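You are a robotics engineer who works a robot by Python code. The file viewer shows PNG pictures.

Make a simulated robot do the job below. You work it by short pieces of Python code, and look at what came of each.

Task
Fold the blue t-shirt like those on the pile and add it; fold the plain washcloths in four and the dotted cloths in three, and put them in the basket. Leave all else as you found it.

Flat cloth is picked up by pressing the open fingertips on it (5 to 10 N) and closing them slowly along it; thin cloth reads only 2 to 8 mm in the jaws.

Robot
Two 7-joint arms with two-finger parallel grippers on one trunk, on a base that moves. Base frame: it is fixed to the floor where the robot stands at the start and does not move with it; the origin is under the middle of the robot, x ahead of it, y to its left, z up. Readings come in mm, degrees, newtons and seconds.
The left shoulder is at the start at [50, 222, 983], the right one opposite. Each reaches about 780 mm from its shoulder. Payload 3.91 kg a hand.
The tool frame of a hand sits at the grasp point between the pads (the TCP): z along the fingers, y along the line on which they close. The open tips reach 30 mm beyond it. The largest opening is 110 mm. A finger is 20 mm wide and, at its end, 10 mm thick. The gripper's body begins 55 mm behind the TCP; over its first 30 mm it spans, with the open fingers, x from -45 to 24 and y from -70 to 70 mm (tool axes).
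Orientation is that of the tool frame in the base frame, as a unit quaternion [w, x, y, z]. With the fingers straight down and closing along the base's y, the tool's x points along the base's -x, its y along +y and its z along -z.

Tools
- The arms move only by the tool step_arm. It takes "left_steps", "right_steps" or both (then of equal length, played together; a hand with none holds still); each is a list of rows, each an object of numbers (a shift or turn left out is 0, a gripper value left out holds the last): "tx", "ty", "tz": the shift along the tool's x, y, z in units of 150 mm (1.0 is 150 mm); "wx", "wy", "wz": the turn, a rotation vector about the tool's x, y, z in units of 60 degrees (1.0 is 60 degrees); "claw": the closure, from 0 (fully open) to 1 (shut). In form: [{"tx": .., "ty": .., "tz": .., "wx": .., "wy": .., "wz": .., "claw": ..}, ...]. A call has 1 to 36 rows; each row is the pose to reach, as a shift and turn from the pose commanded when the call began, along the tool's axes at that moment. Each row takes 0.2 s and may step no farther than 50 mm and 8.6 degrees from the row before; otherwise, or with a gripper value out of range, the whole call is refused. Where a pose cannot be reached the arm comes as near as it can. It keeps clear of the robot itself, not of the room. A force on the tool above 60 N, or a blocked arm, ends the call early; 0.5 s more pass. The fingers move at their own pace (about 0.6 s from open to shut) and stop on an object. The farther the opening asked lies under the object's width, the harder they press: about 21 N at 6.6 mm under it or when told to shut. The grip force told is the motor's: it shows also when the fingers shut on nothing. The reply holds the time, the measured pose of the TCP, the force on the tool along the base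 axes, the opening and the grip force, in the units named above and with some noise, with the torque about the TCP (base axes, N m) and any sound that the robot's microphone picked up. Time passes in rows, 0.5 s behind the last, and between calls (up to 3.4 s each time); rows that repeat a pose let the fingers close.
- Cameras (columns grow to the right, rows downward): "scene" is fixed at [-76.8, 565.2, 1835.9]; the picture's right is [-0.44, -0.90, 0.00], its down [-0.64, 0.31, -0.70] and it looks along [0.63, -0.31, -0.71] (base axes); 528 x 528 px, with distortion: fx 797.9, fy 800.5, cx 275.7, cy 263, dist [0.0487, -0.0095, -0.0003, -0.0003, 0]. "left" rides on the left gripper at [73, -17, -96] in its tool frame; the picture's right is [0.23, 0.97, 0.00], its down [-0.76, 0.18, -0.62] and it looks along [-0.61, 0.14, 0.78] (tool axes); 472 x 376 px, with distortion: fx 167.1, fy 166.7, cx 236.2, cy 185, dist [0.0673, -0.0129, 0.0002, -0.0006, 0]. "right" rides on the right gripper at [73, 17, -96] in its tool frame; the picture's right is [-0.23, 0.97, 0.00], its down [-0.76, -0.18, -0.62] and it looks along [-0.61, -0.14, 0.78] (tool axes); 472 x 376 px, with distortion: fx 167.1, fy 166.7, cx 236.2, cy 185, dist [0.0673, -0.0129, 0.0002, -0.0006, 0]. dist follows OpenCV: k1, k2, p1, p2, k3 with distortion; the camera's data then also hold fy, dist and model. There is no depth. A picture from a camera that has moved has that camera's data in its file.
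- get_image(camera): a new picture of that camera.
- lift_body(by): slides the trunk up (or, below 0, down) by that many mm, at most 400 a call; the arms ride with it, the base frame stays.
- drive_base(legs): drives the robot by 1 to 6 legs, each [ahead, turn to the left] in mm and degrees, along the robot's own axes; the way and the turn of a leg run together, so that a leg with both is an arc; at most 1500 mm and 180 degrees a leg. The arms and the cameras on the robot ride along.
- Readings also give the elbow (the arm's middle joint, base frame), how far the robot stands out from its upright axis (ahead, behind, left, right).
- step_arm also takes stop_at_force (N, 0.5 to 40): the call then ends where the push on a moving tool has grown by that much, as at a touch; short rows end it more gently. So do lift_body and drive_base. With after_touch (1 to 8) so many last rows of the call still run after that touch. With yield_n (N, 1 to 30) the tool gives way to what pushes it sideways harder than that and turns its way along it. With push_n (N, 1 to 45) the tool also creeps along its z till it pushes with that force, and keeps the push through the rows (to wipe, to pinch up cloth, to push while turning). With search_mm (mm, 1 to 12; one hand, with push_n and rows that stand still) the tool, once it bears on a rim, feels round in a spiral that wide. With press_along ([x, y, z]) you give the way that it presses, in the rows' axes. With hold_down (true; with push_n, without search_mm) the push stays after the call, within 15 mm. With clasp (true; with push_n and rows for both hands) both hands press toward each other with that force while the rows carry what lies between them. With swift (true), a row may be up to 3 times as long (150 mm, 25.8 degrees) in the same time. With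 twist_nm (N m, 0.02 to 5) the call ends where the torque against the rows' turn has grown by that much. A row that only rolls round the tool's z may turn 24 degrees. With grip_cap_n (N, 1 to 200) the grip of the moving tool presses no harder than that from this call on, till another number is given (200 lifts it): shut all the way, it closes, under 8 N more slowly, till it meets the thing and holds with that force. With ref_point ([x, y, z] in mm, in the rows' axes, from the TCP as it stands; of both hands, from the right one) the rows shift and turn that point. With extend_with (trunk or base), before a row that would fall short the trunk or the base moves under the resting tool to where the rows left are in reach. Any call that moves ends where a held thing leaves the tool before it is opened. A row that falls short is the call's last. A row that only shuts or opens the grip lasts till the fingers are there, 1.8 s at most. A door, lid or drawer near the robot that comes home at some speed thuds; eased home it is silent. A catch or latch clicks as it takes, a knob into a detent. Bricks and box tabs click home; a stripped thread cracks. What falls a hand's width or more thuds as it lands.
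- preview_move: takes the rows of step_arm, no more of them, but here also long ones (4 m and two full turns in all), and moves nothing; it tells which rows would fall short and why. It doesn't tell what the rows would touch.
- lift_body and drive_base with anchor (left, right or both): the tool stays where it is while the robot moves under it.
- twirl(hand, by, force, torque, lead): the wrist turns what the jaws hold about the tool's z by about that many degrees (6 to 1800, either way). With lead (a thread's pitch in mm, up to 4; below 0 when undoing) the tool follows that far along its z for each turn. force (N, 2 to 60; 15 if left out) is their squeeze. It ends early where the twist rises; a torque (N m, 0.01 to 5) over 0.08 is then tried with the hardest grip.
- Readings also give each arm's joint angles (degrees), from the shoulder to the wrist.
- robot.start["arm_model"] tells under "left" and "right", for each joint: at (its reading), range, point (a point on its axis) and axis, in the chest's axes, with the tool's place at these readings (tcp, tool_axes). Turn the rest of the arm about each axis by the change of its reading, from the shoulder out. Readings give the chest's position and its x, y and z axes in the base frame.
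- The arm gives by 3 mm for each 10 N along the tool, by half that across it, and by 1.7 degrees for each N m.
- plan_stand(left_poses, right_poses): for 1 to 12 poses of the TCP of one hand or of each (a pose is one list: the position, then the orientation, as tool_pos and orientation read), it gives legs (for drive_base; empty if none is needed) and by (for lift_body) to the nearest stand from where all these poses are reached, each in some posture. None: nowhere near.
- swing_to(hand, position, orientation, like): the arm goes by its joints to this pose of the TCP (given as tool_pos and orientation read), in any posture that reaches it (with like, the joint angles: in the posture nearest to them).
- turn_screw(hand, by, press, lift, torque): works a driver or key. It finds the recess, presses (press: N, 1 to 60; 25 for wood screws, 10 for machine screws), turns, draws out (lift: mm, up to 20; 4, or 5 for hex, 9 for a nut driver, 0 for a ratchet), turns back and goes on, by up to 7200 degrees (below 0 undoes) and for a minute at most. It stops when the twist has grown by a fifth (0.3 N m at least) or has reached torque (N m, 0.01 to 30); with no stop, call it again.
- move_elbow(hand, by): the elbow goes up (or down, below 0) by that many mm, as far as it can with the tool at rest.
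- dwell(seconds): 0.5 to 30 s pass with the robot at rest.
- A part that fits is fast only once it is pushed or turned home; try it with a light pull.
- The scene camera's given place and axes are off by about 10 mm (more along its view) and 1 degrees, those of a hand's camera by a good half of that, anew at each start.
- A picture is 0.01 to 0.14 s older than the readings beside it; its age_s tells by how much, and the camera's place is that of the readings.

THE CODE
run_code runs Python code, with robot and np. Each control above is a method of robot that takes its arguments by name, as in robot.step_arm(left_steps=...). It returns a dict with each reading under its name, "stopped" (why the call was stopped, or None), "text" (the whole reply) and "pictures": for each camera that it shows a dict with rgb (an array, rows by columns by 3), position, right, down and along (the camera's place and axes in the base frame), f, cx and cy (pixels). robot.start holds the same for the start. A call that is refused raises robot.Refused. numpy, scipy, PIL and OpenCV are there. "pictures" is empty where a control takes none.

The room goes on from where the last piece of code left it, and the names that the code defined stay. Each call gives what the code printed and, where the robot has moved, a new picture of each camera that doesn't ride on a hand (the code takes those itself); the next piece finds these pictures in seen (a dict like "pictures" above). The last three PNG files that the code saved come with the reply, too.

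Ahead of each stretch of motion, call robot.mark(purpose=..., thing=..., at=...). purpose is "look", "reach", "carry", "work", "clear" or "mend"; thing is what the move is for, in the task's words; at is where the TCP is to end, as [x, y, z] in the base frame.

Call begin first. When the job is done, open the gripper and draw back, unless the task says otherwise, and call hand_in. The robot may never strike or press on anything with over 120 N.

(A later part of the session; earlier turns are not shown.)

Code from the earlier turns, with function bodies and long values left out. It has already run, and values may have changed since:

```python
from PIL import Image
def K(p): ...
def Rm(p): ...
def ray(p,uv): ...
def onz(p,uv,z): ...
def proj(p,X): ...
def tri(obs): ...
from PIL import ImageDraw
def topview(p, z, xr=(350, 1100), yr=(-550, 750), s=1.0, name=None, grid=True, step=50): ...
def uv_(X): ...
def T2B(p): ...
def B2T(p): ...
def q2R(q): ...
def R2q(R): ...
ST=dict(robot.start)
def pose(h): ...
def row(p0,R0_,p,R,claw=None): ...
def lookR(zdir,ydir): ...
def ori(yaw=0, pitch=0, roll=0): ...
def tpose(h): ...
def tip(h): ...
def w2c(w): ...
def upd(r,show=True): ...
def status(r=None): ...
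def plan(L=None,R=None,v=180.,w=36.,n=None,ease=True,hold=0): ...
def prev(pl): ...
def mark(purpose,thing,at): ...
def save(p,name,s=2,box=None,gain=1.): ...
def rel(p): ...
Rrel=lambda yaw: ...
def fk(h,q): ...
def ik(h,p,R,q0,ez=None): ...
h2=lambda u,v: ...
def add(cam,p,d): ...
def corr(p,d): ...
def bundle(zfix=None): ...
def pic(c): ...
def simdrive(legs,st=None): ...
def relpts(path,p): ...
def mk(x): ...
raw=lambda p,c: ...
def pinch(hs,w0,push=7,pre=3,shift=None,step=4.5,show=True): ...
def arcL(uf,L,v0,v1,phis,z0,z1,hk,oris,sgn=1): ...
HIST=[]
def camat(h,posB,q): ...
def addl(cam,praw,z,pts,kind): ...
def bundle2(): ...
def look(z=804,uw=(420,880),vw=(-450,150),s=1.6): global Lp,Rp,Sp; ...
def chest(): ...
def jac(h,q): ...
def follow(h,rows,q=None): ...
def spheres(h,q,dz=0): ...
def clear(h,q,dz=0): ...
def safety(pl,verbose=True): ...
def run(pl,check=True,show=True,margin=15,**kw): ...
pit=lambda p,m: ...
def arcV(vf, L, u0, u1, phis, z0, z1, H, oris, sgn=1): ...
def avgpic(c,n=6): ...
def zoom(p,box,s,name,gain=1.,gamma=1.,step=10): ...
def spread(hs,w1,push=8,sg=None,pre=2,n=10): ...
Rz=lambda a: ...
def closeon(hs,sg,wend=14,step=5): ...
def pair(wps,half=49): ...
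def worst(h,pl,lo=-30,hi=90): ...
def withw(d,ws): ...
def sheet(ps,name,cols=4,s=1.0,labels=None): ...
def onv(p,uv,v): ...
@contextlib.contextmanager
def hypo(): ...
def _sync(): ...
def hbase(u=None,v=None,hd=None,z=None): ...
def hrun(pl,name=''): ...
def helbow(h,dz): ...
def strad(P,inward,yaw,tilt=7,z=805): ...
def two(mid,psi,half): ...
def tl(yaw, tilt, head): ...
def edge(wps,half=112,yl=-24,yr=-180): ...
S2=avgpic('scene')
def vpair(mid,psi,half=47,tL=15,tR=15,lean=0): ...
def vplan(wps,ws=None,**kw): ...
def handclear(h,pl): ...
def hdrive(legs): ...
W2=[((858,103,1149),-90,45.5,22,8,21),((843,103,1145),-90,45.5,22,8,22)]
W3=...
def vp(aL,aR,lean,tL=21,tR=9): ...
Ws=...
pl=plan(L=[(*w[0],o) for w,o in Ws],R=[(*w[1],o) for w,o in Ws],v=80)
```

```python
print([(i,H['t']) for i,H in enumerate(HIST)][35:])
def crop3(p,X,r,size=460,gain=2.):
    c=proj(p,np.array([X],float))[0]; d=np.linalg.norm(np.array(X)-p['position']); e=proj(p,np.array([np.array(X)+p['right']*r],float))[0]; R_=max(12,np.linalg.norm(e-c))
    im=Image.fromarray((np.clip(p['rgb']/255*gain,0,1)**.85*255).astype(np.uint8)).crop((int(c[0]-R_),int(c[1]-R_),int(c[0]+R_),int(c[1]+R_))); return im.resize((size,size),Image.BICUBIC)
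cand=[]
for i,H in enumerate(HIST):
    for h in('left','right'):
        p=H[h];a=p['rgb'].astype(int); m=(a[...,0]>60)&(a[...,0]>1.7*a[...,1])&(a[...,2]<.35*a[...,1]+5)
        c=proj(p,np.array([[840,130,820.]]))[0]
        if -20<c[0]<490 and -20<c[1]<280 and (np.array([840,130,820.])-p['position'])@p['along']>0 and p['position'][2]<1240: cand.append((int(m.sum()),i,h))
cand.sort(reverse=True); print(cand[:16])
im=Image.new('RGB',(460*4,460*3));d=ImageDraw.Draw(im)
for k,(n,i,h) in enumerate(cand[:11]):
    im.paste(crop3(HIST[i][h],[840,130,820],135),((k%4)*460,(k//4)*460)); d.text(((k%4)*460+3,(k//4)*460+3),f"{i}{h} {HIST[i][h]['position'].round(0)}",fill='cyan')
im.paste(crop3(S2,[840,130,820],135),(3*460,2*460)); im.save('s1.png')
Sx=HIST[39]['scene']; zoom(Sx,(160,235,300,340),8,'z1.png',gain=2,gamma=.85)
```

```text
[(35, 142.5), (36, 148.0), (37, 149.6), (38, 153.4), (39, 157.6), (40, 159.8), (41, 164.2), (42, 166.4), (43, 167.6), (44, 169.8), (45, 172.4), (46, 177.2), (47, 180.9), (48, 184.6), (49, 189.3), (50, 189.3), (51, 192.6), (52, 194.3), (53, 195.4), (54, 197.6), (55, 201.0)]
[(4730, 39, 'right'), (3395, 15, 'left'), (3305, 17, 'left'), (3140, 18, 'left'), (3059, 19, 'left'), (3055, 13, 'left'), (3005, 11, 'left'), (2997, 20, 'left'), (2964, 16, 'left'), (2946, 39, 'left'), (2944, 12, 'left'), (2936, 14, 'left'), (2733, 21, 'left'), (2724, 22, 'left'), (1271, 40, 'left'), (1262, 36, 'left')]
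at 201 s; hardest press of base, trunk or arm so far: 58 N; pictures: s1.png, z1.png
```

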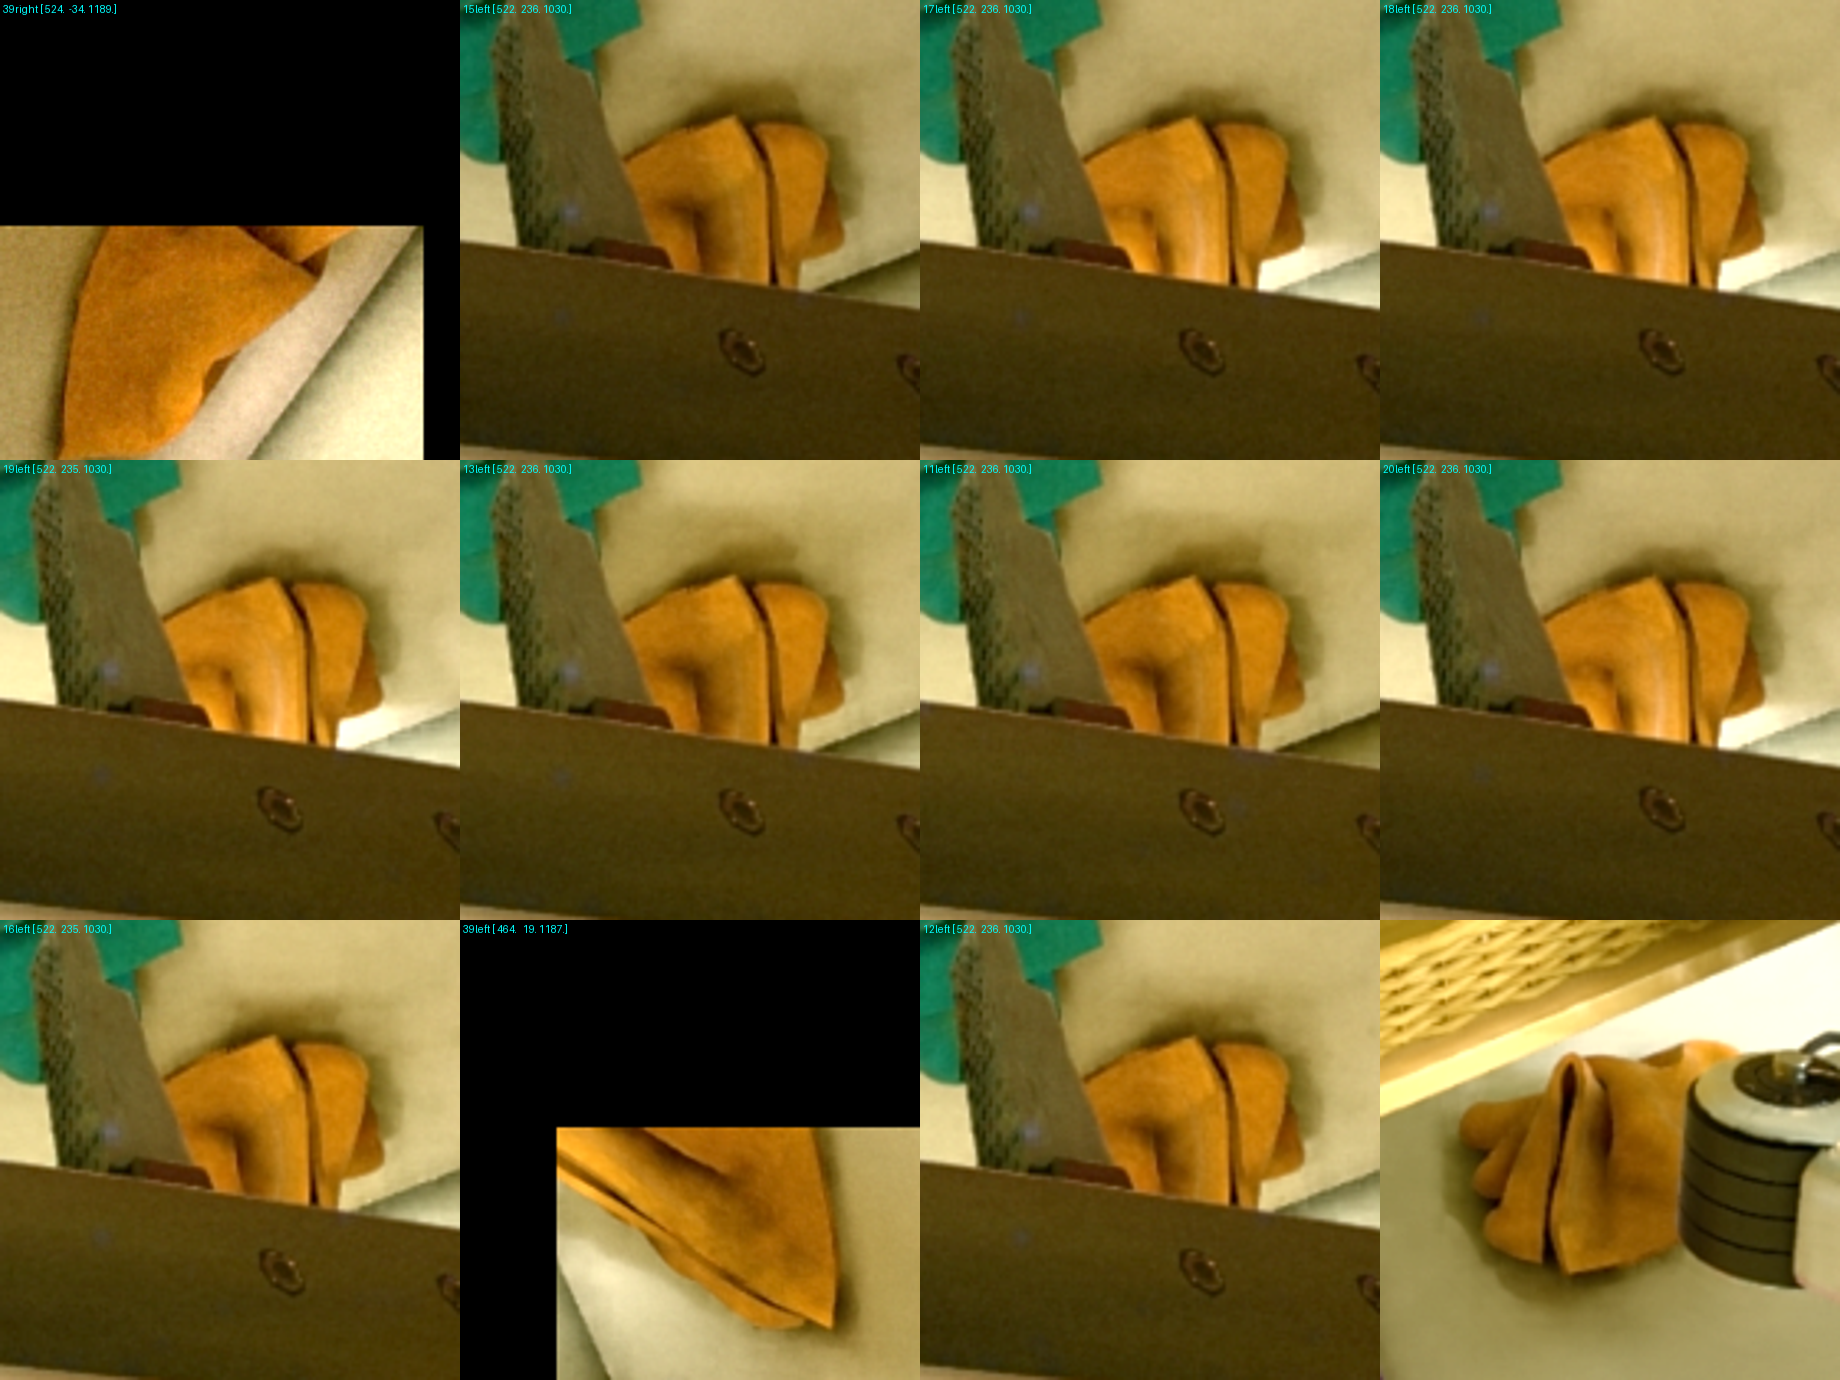

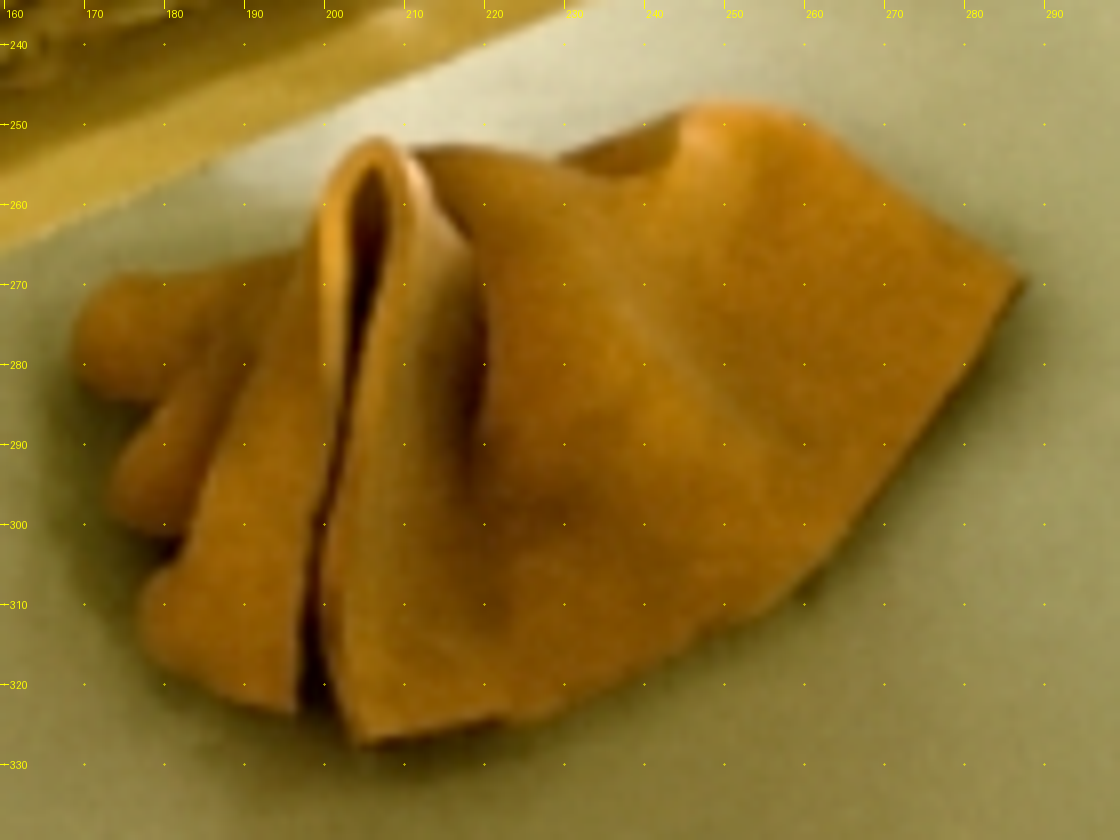

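```python
a=np.hstack([np.array(topview(p,812,(740,960),(-20,240),2.4,step=20)) for p in (Sx,HIST[39]['right'],HIST[40]['left'])]); Image.fromarray((np.clip(a/255*1.9,0,1)**.85*255).astype(np.uint8)).save('z1.png')
print(tri([(Sx,(206.5,252)),(HIST[39]['right'],(432,18))]))
with hypo():
    hdrive([[-72,-15]]); print(chest()[0].round(0),tip('left').round(0),tip('right').round(0),B2T(ST['left_elbow']).round(0),B2T(ST['right_elbow']).round(0))
    pl=plan(L=[([660,10,1215],ori(-80,15,-8),20),([575,20,1130],ori(-50,12,0),35),([580,60,1020],ori(-20,20,0),50)],R=[([660,-150,1215],ori(-95,10,4),15),([600,-270,1140],ori(-110,5,0),25),([580,-330,1040],ori(-130,0,0),32)],v=220);hrun(pl,'out')
    hbase(z=1133)
    pl=plan(L=[([690,80,875],ori(0,35,0),50),([785,88,845],ori(5,35,0),50),([803,88,810],ori(5,35,0),50)]);hrun(pl,'in')
    pl=plan(L=[([740,30,810],ori(10,35,0),50),([650,-90,810],ori(24,28,0),50),([610,-200,810],tl(36,22,30),50)]);hrun(pl,'slide')
```

```text
(array([898.2, 122.3, 842.1]), [np.float64(5.2), np.float64(5.2)])
[ 244. -153. 1236.] [ 782.   22. 1215.] [ 756.  -79. 1215.] [ 527.  246. 1283.] [ 572. -350. 1350.]
-- out rows 14
  left end elbow [ 432.  332. 1236.] q [ 90.  65. -92. 141.  73. -85.  56.] ['shelf:hand 59 (row 14)', 'basketfront:hand 68 (row 12)']
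  right end elbow [ 488. -604. 1255.] q [ 96.  55. -91. 129. -85.  91.  25.] []
   ! left err 10 margins [ 61.  64.  55.   3.  60.  15. 109.]
-- in rows 9
  left end elbow [ 486.  288. 1074.] q [ 74.  50. -96.  99.  44. -55.  70.] ['shelf:wrist 23 (row 7)', 'basketfront:wrist 45 (row 7)', 'table:hand 56 (row 9)']
   ! left err 0 margins [81. 73. 51.  4. 94. 32. 98.]
-- slide rows 11
  left end elbow [555.  47. 996.] q [  63.   -1.  -89.   98.   45. -108.  129.] ['shelf:wrist 60 (row 1)', 'table:hand 56 (row 1)']
at 201 s; hardest press of base, trunk or arm so far: 58 N; pictures: z1.png
```

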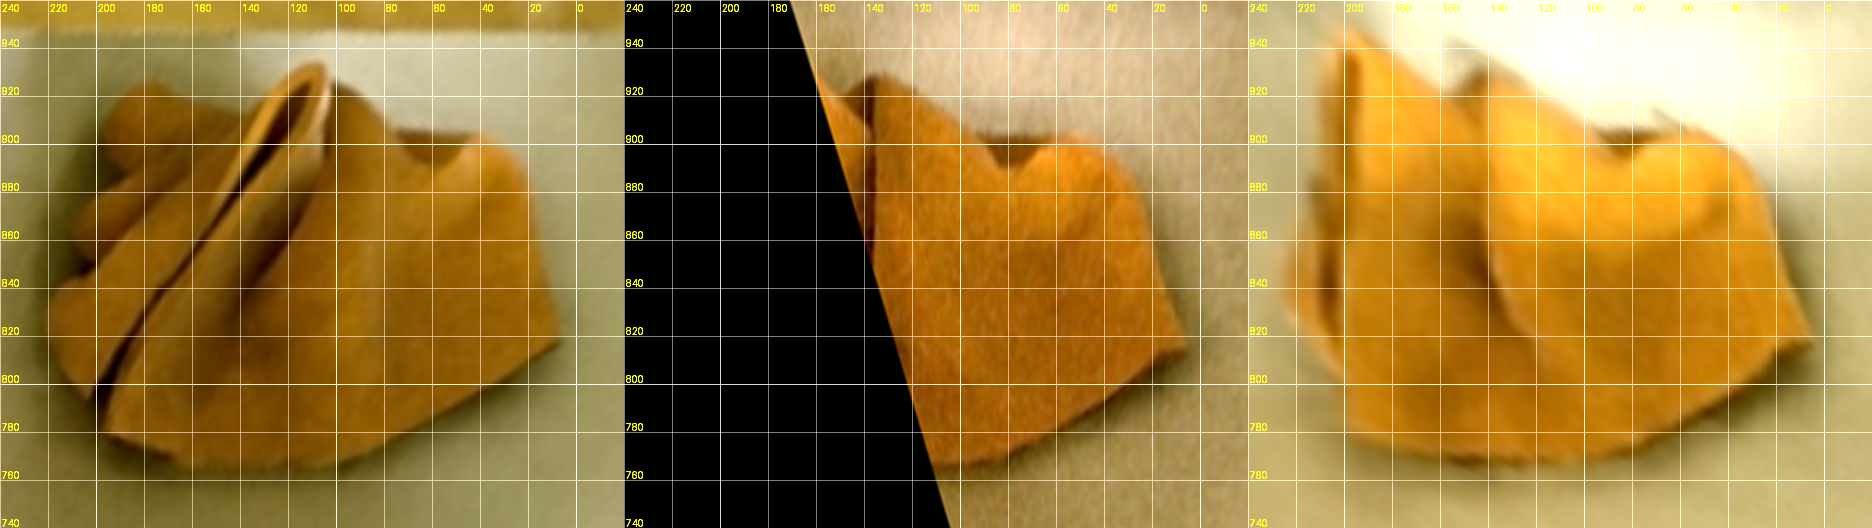

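```python
def orange_in():
    return plan(L=[([690,-10,1218],ori(-80,12,-10),15),([595,-50,1170],ori(-60,3,0),25),([575,-50,1020],ori(-35,3,0),35),([640,0,890],ori(-10,25,0),50),([740,55,858],ori(0,37,0),50),([800,75,845],ori(0,37,0),50)],
                R=[([690,-130,1215],ori(-92,10,4),12),([620,-220,1170],ori(-100,5,0),16),([590,-300,1060],ori(-115,0,0),22),([570,-350,980],ori(-130,0,0),28),([565,-365,950],ori(-140,0,0),32),([565,-370,940],ori(-145,0,0),32)],v=240,w=40)
with hypo():
    hdrive([[-72,-15]])
    pl=orange_in();print(worst('left',pl));[handclear(h,pl) for h in('left','right')];hrun(pl,'in')
    pl=plan(L=[([815,75,810],ori(0,35,0),50)]);hrun(pl,'press')
    pl=plan(L=[([750,15,810],ori(8,35,0),50),([660,-100,810],tl(22,25,10),50),([620,-215,810],tl(33,15,33),50)]);hrun(pl,'slide')
```

```text
[86, 90, 95, 96, 107, 113, 105, 93, 85, 63, 45, 39, 35, 39, 51, 60, 68, 71, 55, 42, 31, 5, 0]
   left hand to basket {'front': (34, 4), 'right': (28, 1)}
   right hand to basket {}
-- in rows 23
  left end elbow [ 504.  265. 1164.] q [  73.   44. -108.   93.   32.  -46.   80.] ['shelf:fore 24 (row 23)', 'basketfront:fore 47 (row 23)']
  right end elbow [ 451. -630. 1214.] q [  83.   63. -100.  131. -103.   80.   35.] []
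-- press rows 3
  left end elbow [ 517.  244. 1149.] q [  71.   39. -109.   82.   36.  -41.   77.] ['shelf:fore 26 (row 1)', 'basketfront:fore 49 (row 1)', 'table:hand 55 (row 3)']
-- slide rows 11
  left end elbow [ 535.   37. 1067.] q [ 56.  -3. -94.  80.  43. -91. 120.] ['shelf:fore 36 (row 1)', 'basketfront:fore 59 (row 1)', 'table:hand 55 (row 1)']
at 201 s; hardest press of base, trunk or arm so far: 58 N; pictures: none, as the robot has not moved
```

```python
mark('reach','orange washcloth',[795,75,833])
upd(robot.drive_base(legs=[[-72,-15.5]]))
pl=plan(L=[([690,-10,1222],ori(-80,12,-10),15),([590,-55,1170],ori(-60,3,0),25),([570,-55,1020],ori(-35,3,0),35),([635,0,890],ori(-10,26,0),50),([725,50,855],ori(0,40,0),50)],
        R=[([690,-130,1215],ori(-92,10,4),12),([620,-220,1170],ori(-100,5,0),16),([590,-300,1060],ori(-115,0,0),22),([570,-350,980],ori(-130,0,0),28),([565,-370,940],ori(-145,0,0),32)],v=240,w=40)
print(worst('left',pl));[handclear(h,pl) for h in('left','right')]
run(pl)
look(812,(700,960),(-40,260),3)
```

```text
left tip [ 782.8   16.7 1214. ] z [ 0.15 -0.41 -0.9 ] y [ 0.93 -0.25  0.28] F [0.7, 1.7, -2.0] w 8.2 g 0.1 elb [ 530.  244. 1282.] q [99.4, 38.9, -70.2, 74.2, 104.3, -94.3, -68.1]
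right tip [ 755.7  -82.2 1213.9] z [ 0.31  0.08 -0.95] y [ 0.93 -0.25  0.28] F [0.4, 0.7, 0.7] w 8.0 g 0.0 elb [ 569. -352. 1349.] q [112.0, -0.1, -84.7, 65.0, -86.7, 92.5, -9.3]
t 202.8 base [ 239. -155.] 0.3 chest [ 243. -152. 1236.]
{'hardest press of base, trunk or arm so far': '58 N'}
[86, 90, 98, 105, 114, 120, 112, 100, 86, 67, 53, 42, 40, 50, 55, 65, 76, 77, 69, 62, 58]
   left hand to basket {'front': (38, 4), 'right': (27, 1)}
   right hand to basket {}
  left end elbow [ 484.  285. 1159.] q [  70.   49. -110.  112.   17.  -58.   94.] ['shelf:hand 43 (row 13)', 'basketfront:hand 55 (row 11)']
  right end elbow [ 448. -629. 1215.] q [  83.   63. -100.  131. -103.   80.   35.] []
left tip [724.7  49.5 855. ] z [ 0.64 -0.   -0.77] y [ 0.  1. -0.] F [0.0, -2.7, -1.6] w 48.3 g 0.1 elb [ 484.  285. 1158.] q [70.0, 49.4, -109.7, 111.8, 17.3, -58.2, 93.6]
right tip [ 564.6 -370.4  940.2] z [ 0.  0. -1.] y [ 0.57 -0.82 -0.  ] F [0.2, 1.4, 0.7] w 33.0 g 0.1 elb [ 448. -629. 1215.] q [83.6, 62.7, -100.3, 130.7, -102.8, 79.7, 34.8]
t 207.6 base [ 239. -155.] 0.3 chest [ 243. -152. 1236.]
{"left joints allow a turn about the tool's z of": [290.0, -170.0], "right joints allow a turn about the tool's z of": [140.0, -210.0], 'hardest press of base, trunk or arm so far': '58 N'}
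at 208 s; hardest press of base, trunk or arm so far: 58 N; pictures: scene, hands.png, tops.png
```

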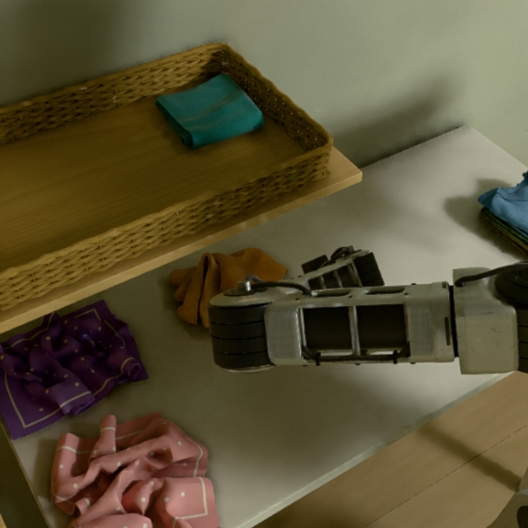

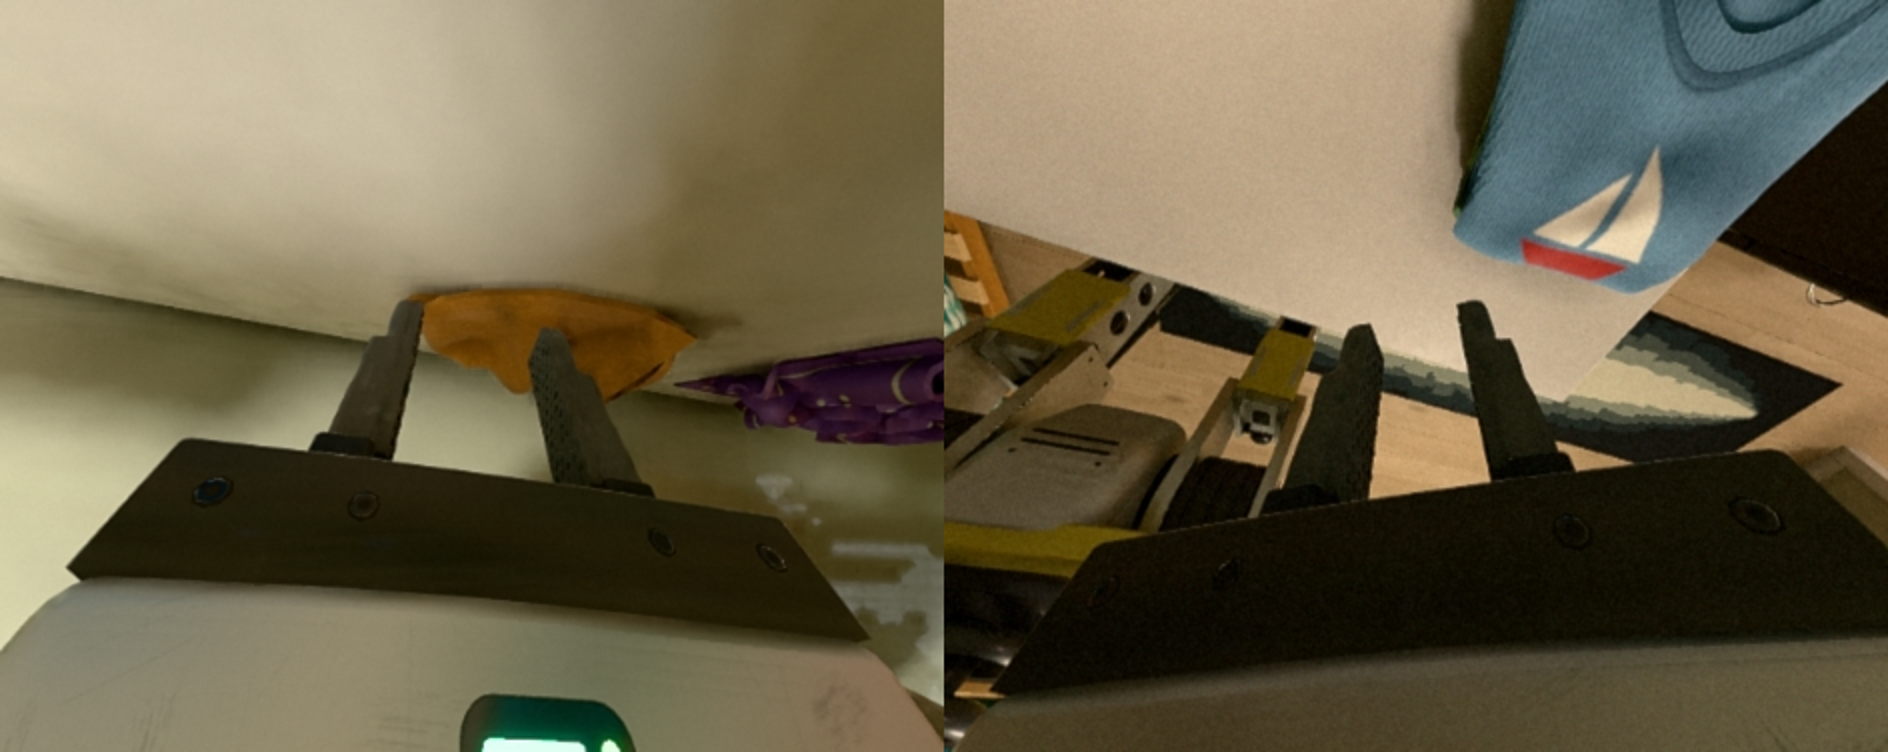

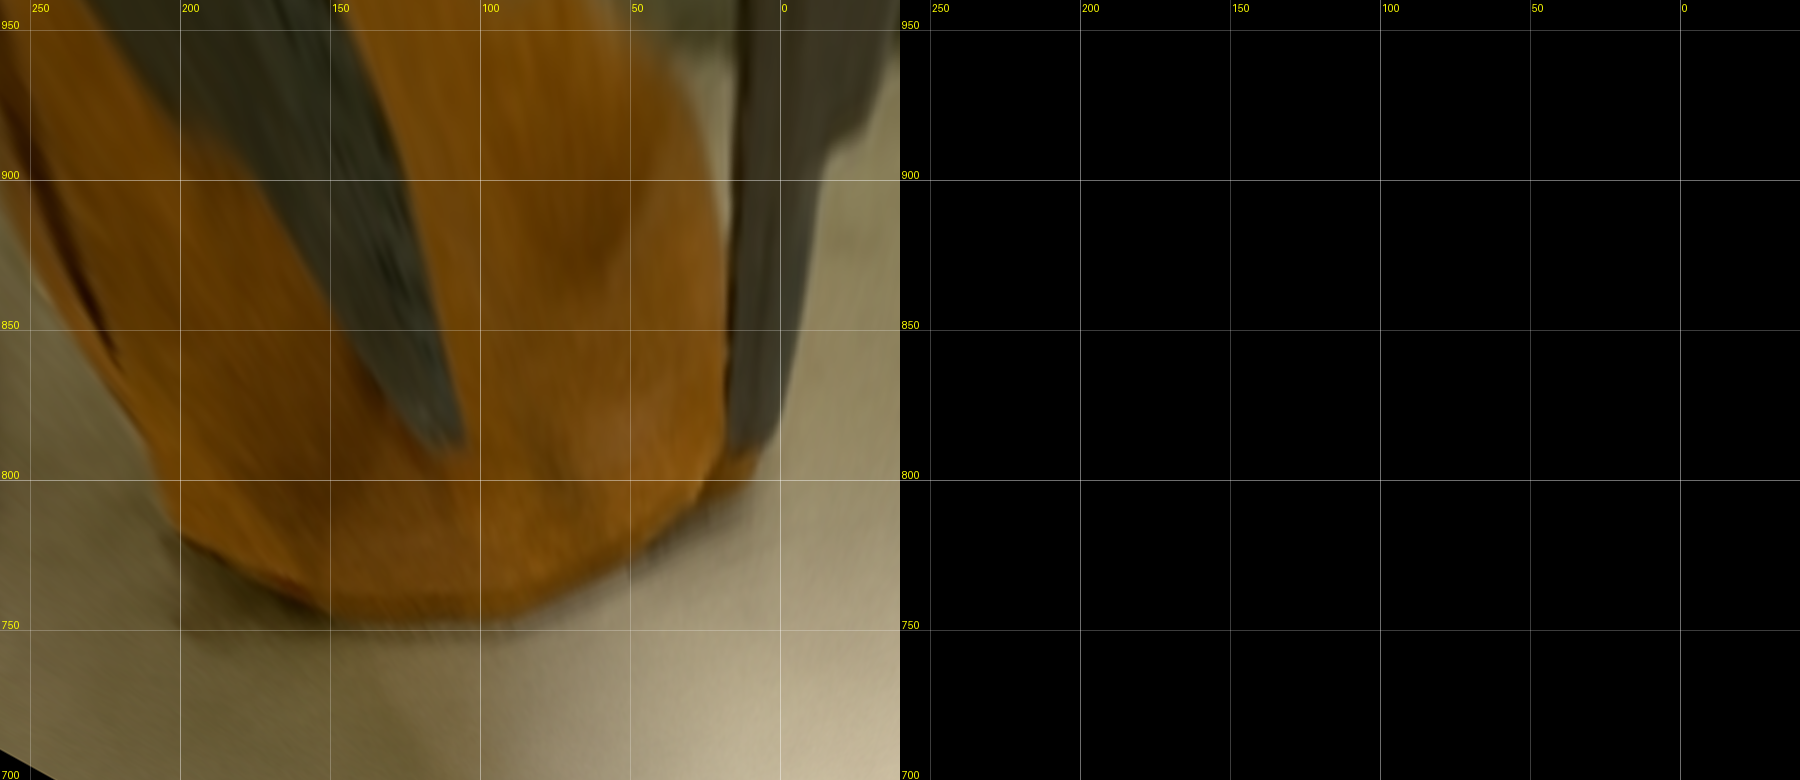

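```python
pl=plan(L=[([790,70,848],ori(0,40,0),50),([812,75,814],ori(0,40,0),50)],v=110);print(worst('left',pl))
run(pl)
look(0)
```

```text
[52, 38, 19, 10, 9, 8]
  left end elbow [ 510.  251. 1145.] q [  69.   41. -109.   86.   24.  -42.   87.] ['shelf:fore 36 (row 4)', 'basketfront:fore 59 (row 4)', 'table:hand 46 (row 6)']
left tip [811.9  75.1 814.6] z [ 0.64 -0.   -0.77] y [ 0.  1. -0.] F [-0.3, -2.1, -0.8] w 48.3 g 0.1 elb [ 509.  252. 1145.] q [68.7, 41.0, -108.7, 85.8, 24.3, -41.5, 85.7]
right tip [ 564.7 -370.2  940.6] z [ 0.  0. -1.] y [ 0.57 -0.82 -0.  ] F [-0.2, 1.1, 0.3] w 33.0 g 0.0 elb [ 448. -629. 1216.] q [83.5, 62.7, -100.4, 130.6, -102.9, 79.6, 34.7]
t 209.3 base [ 239. -155.] 0.3 chest [ 243. -152. 1237.]
{"left joints allow a turn about the tool's z of": [290.0, -180.0], 'hardest press of base, trunk or arm so far': '58 N'}
at 209 s; hardest press of base, trunk or arm so far: 58 N; pictures: scene, hands.png
```

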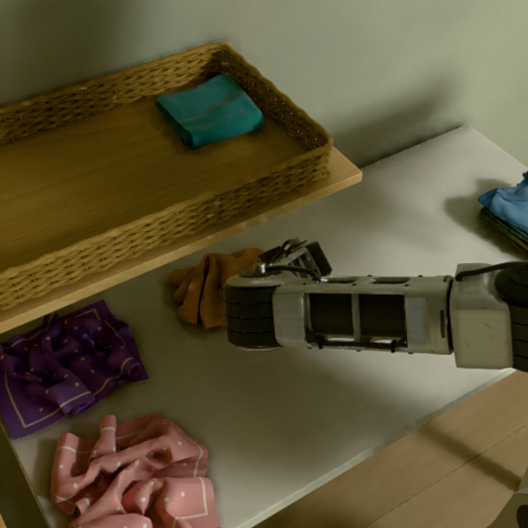

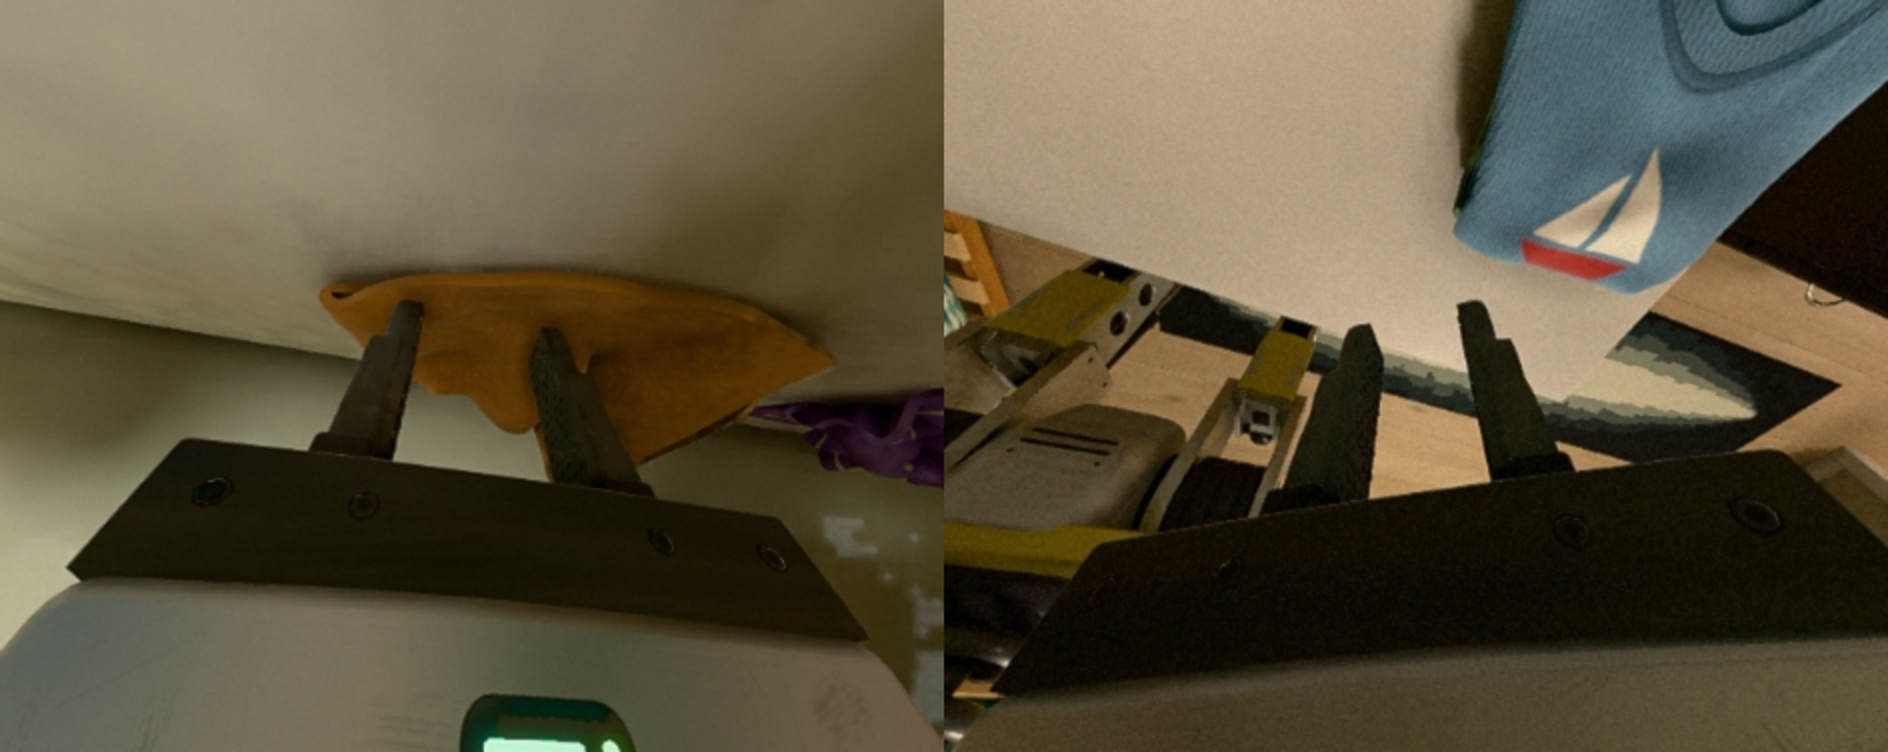

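```python
pl=plan(L=[([808,72,811.5],ori(0,40,0),50),([745,10,811.3],tl(8,38,8),50),([665,-95,810.3],tl(22,30,22),50),([630,-200,809],tl(33,22,33),50)],v=150)
dn=tpose('left')[1].inv().apply([0,0,-1])
mark('carry','orange washcloth',[630,-200,837])
run(pl,push_n=4,press_along=[float(x) for x in dn])
look(812,(480,780),(-320,-20),3)
```

```text
left end elbow [ 529.   38. 1060.] q [ 54.  -2. -94.  81.  35. -94. 120.] ['shelf:fore 50 (row 1)', 'table:hand 45 (row 1)']
left tip [ 630.7 -201.1  804.1] z [ 0.32  0.21 -0.93] y [-0.55  0.84  0.  ] F [0.5, 0.4, 0.2] w 50.3 g 0.1 elb [ 516.   36. 1043.] q [49.0, -2.9, -89.4, 79.8, 29.4, -95.9, 116.9]
right tip [ 564.7 -370.1  940.5] z [ 0.  0. -1.] y [ 0.57 -0.82 -0.  ] F [-0.2, 1.1, 0.3] w 33.0 g 0.1 elb [ 448. -629. 1216.] q [83.5, 62.6, -100.4, 130.6, -102.9, 79.6, 34.7]
t 212.4 base [ 239. -155.] 0.3 chest [ 243. -152. 1237.]
{"left joints allow a turn about the tool's z of": [310.0, -80.0], 'hardest press of base, trunk or arm so far': '58 N'}
at 212 s; hardest press of base, trunk or arm so far: 58 N; pictures: scene, hands.png, tops.png
```

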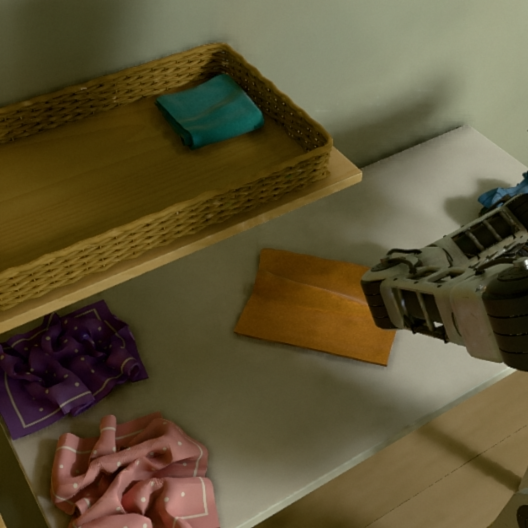

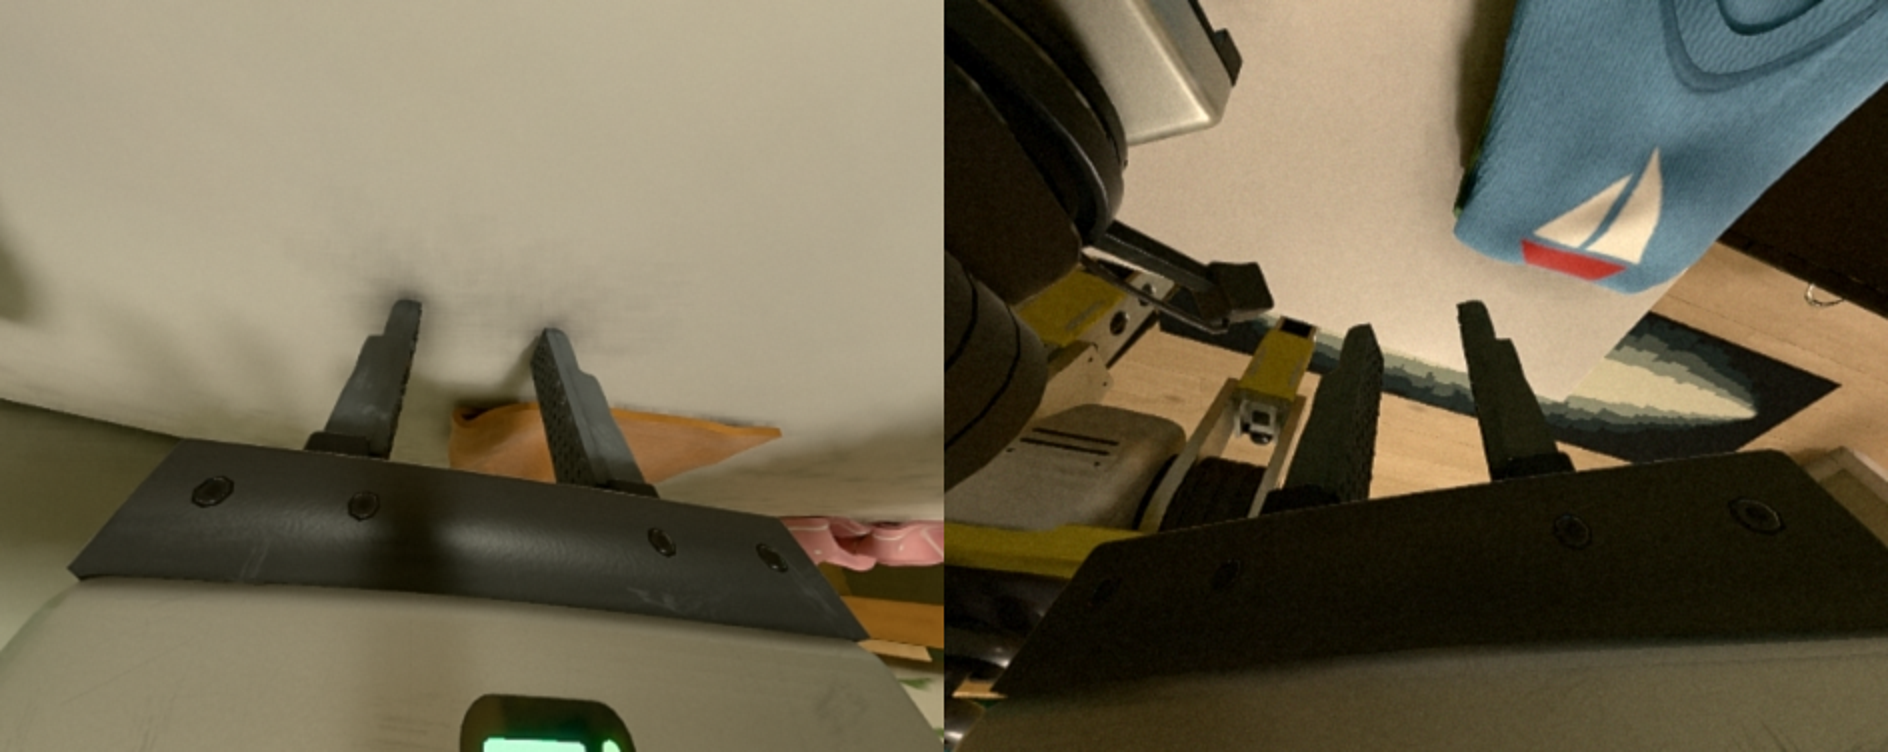

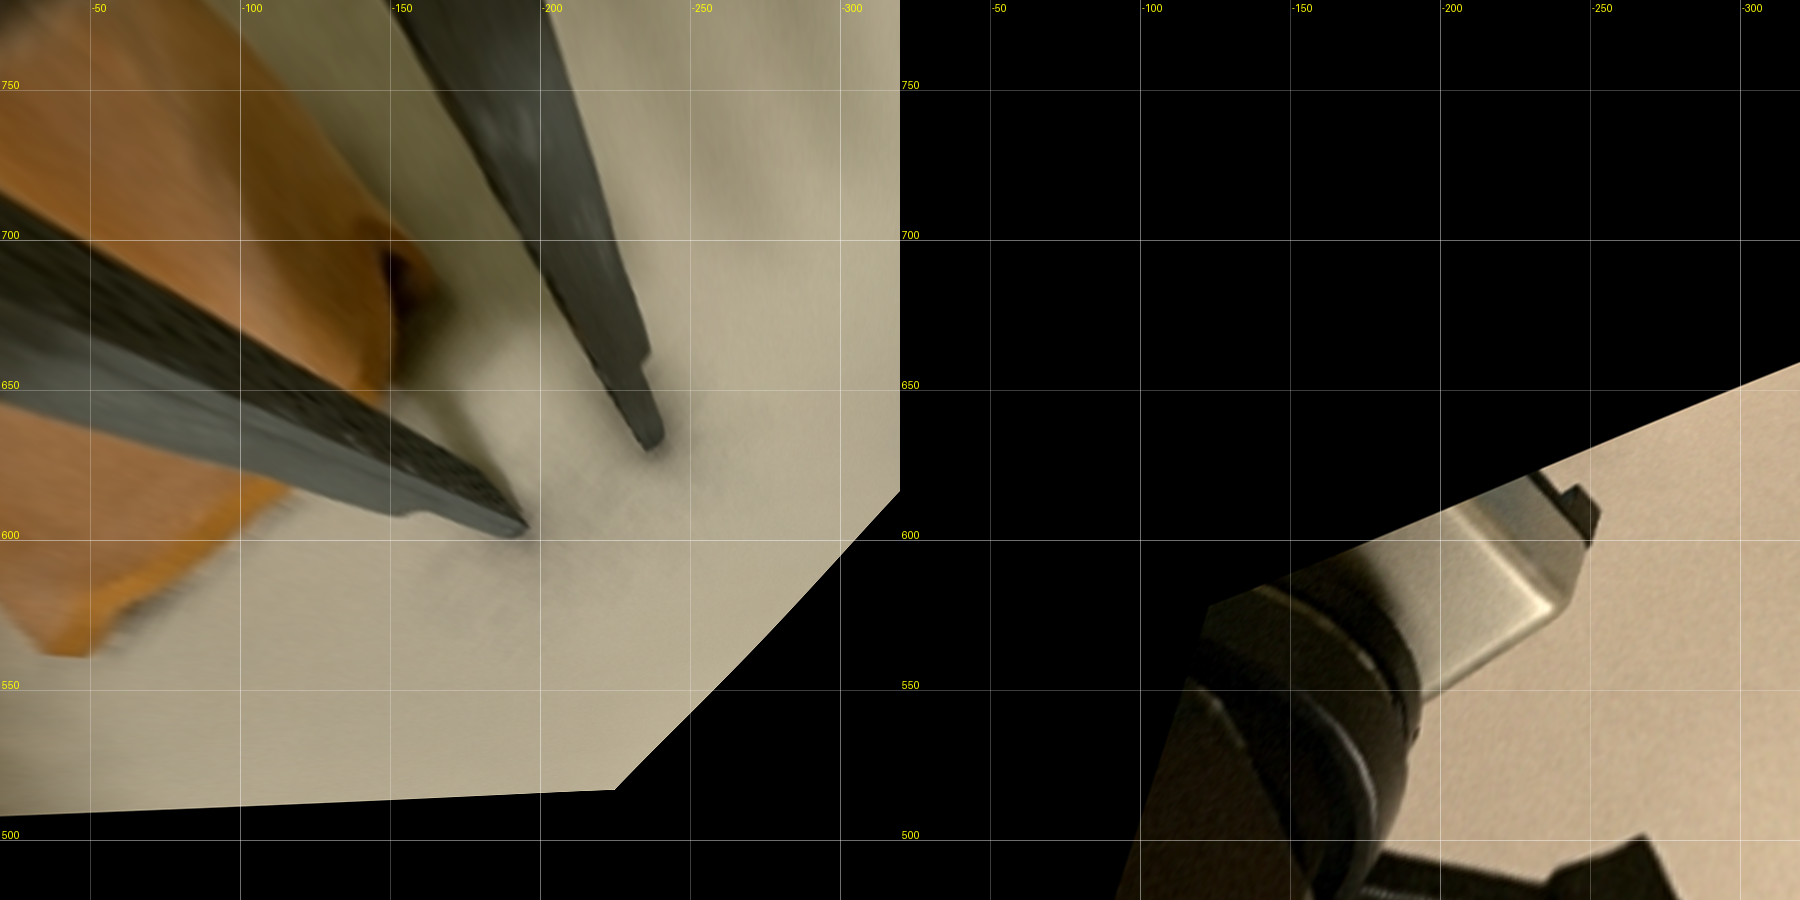

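```python
status()
S3=avgpic('scene'); L3_=avgpic('left')
zoom(S3,(220,235,410,380),6,'z1.png',gain=1.7,gamma=.85)
a=np.array(topview(S3,805,(520,920),(-220,200),2.4,step=20)); Image.fromarray((np.clip(a/255*1.6,0,1)**.85*255).astype(np.uint8)).save('z2.png')
zoom(L3_,(210,185,410,260),8,'z3.png',gain=1.3)
```

```text
left tip [ 630.7 -201.1  804.1] z [ 0.32  0.21 -0.93] y [-0.55  0.84  0.  ] F [0.5, 0.4, 0.2] w 50.3 g 0.1 elb [ 516.   36. 1043.] q [49.0, -2.9, -89.4, 79.8, 29.4, -95.9, 116.9]
right tip [ 564.7 -370.1  940.5] z [ 0.  0. -1.] y [ 0.57 -0.82 -0.  ] F [-0.2, 1.1, 0.3] w 33.0 g 0.1 elb [ 448. -629. 1216.] q [83.5, 62.6, -100.4, 130.6, -102.9, 79.6, 34.7]
t 212.4 base [ 239. -155.] 0.3 chest [ 243. -152. 1237.]
at 212 s; hardest press of base, trunk or arm so far: 58 N; pictures: z1.png, z2.png, z3.png
```

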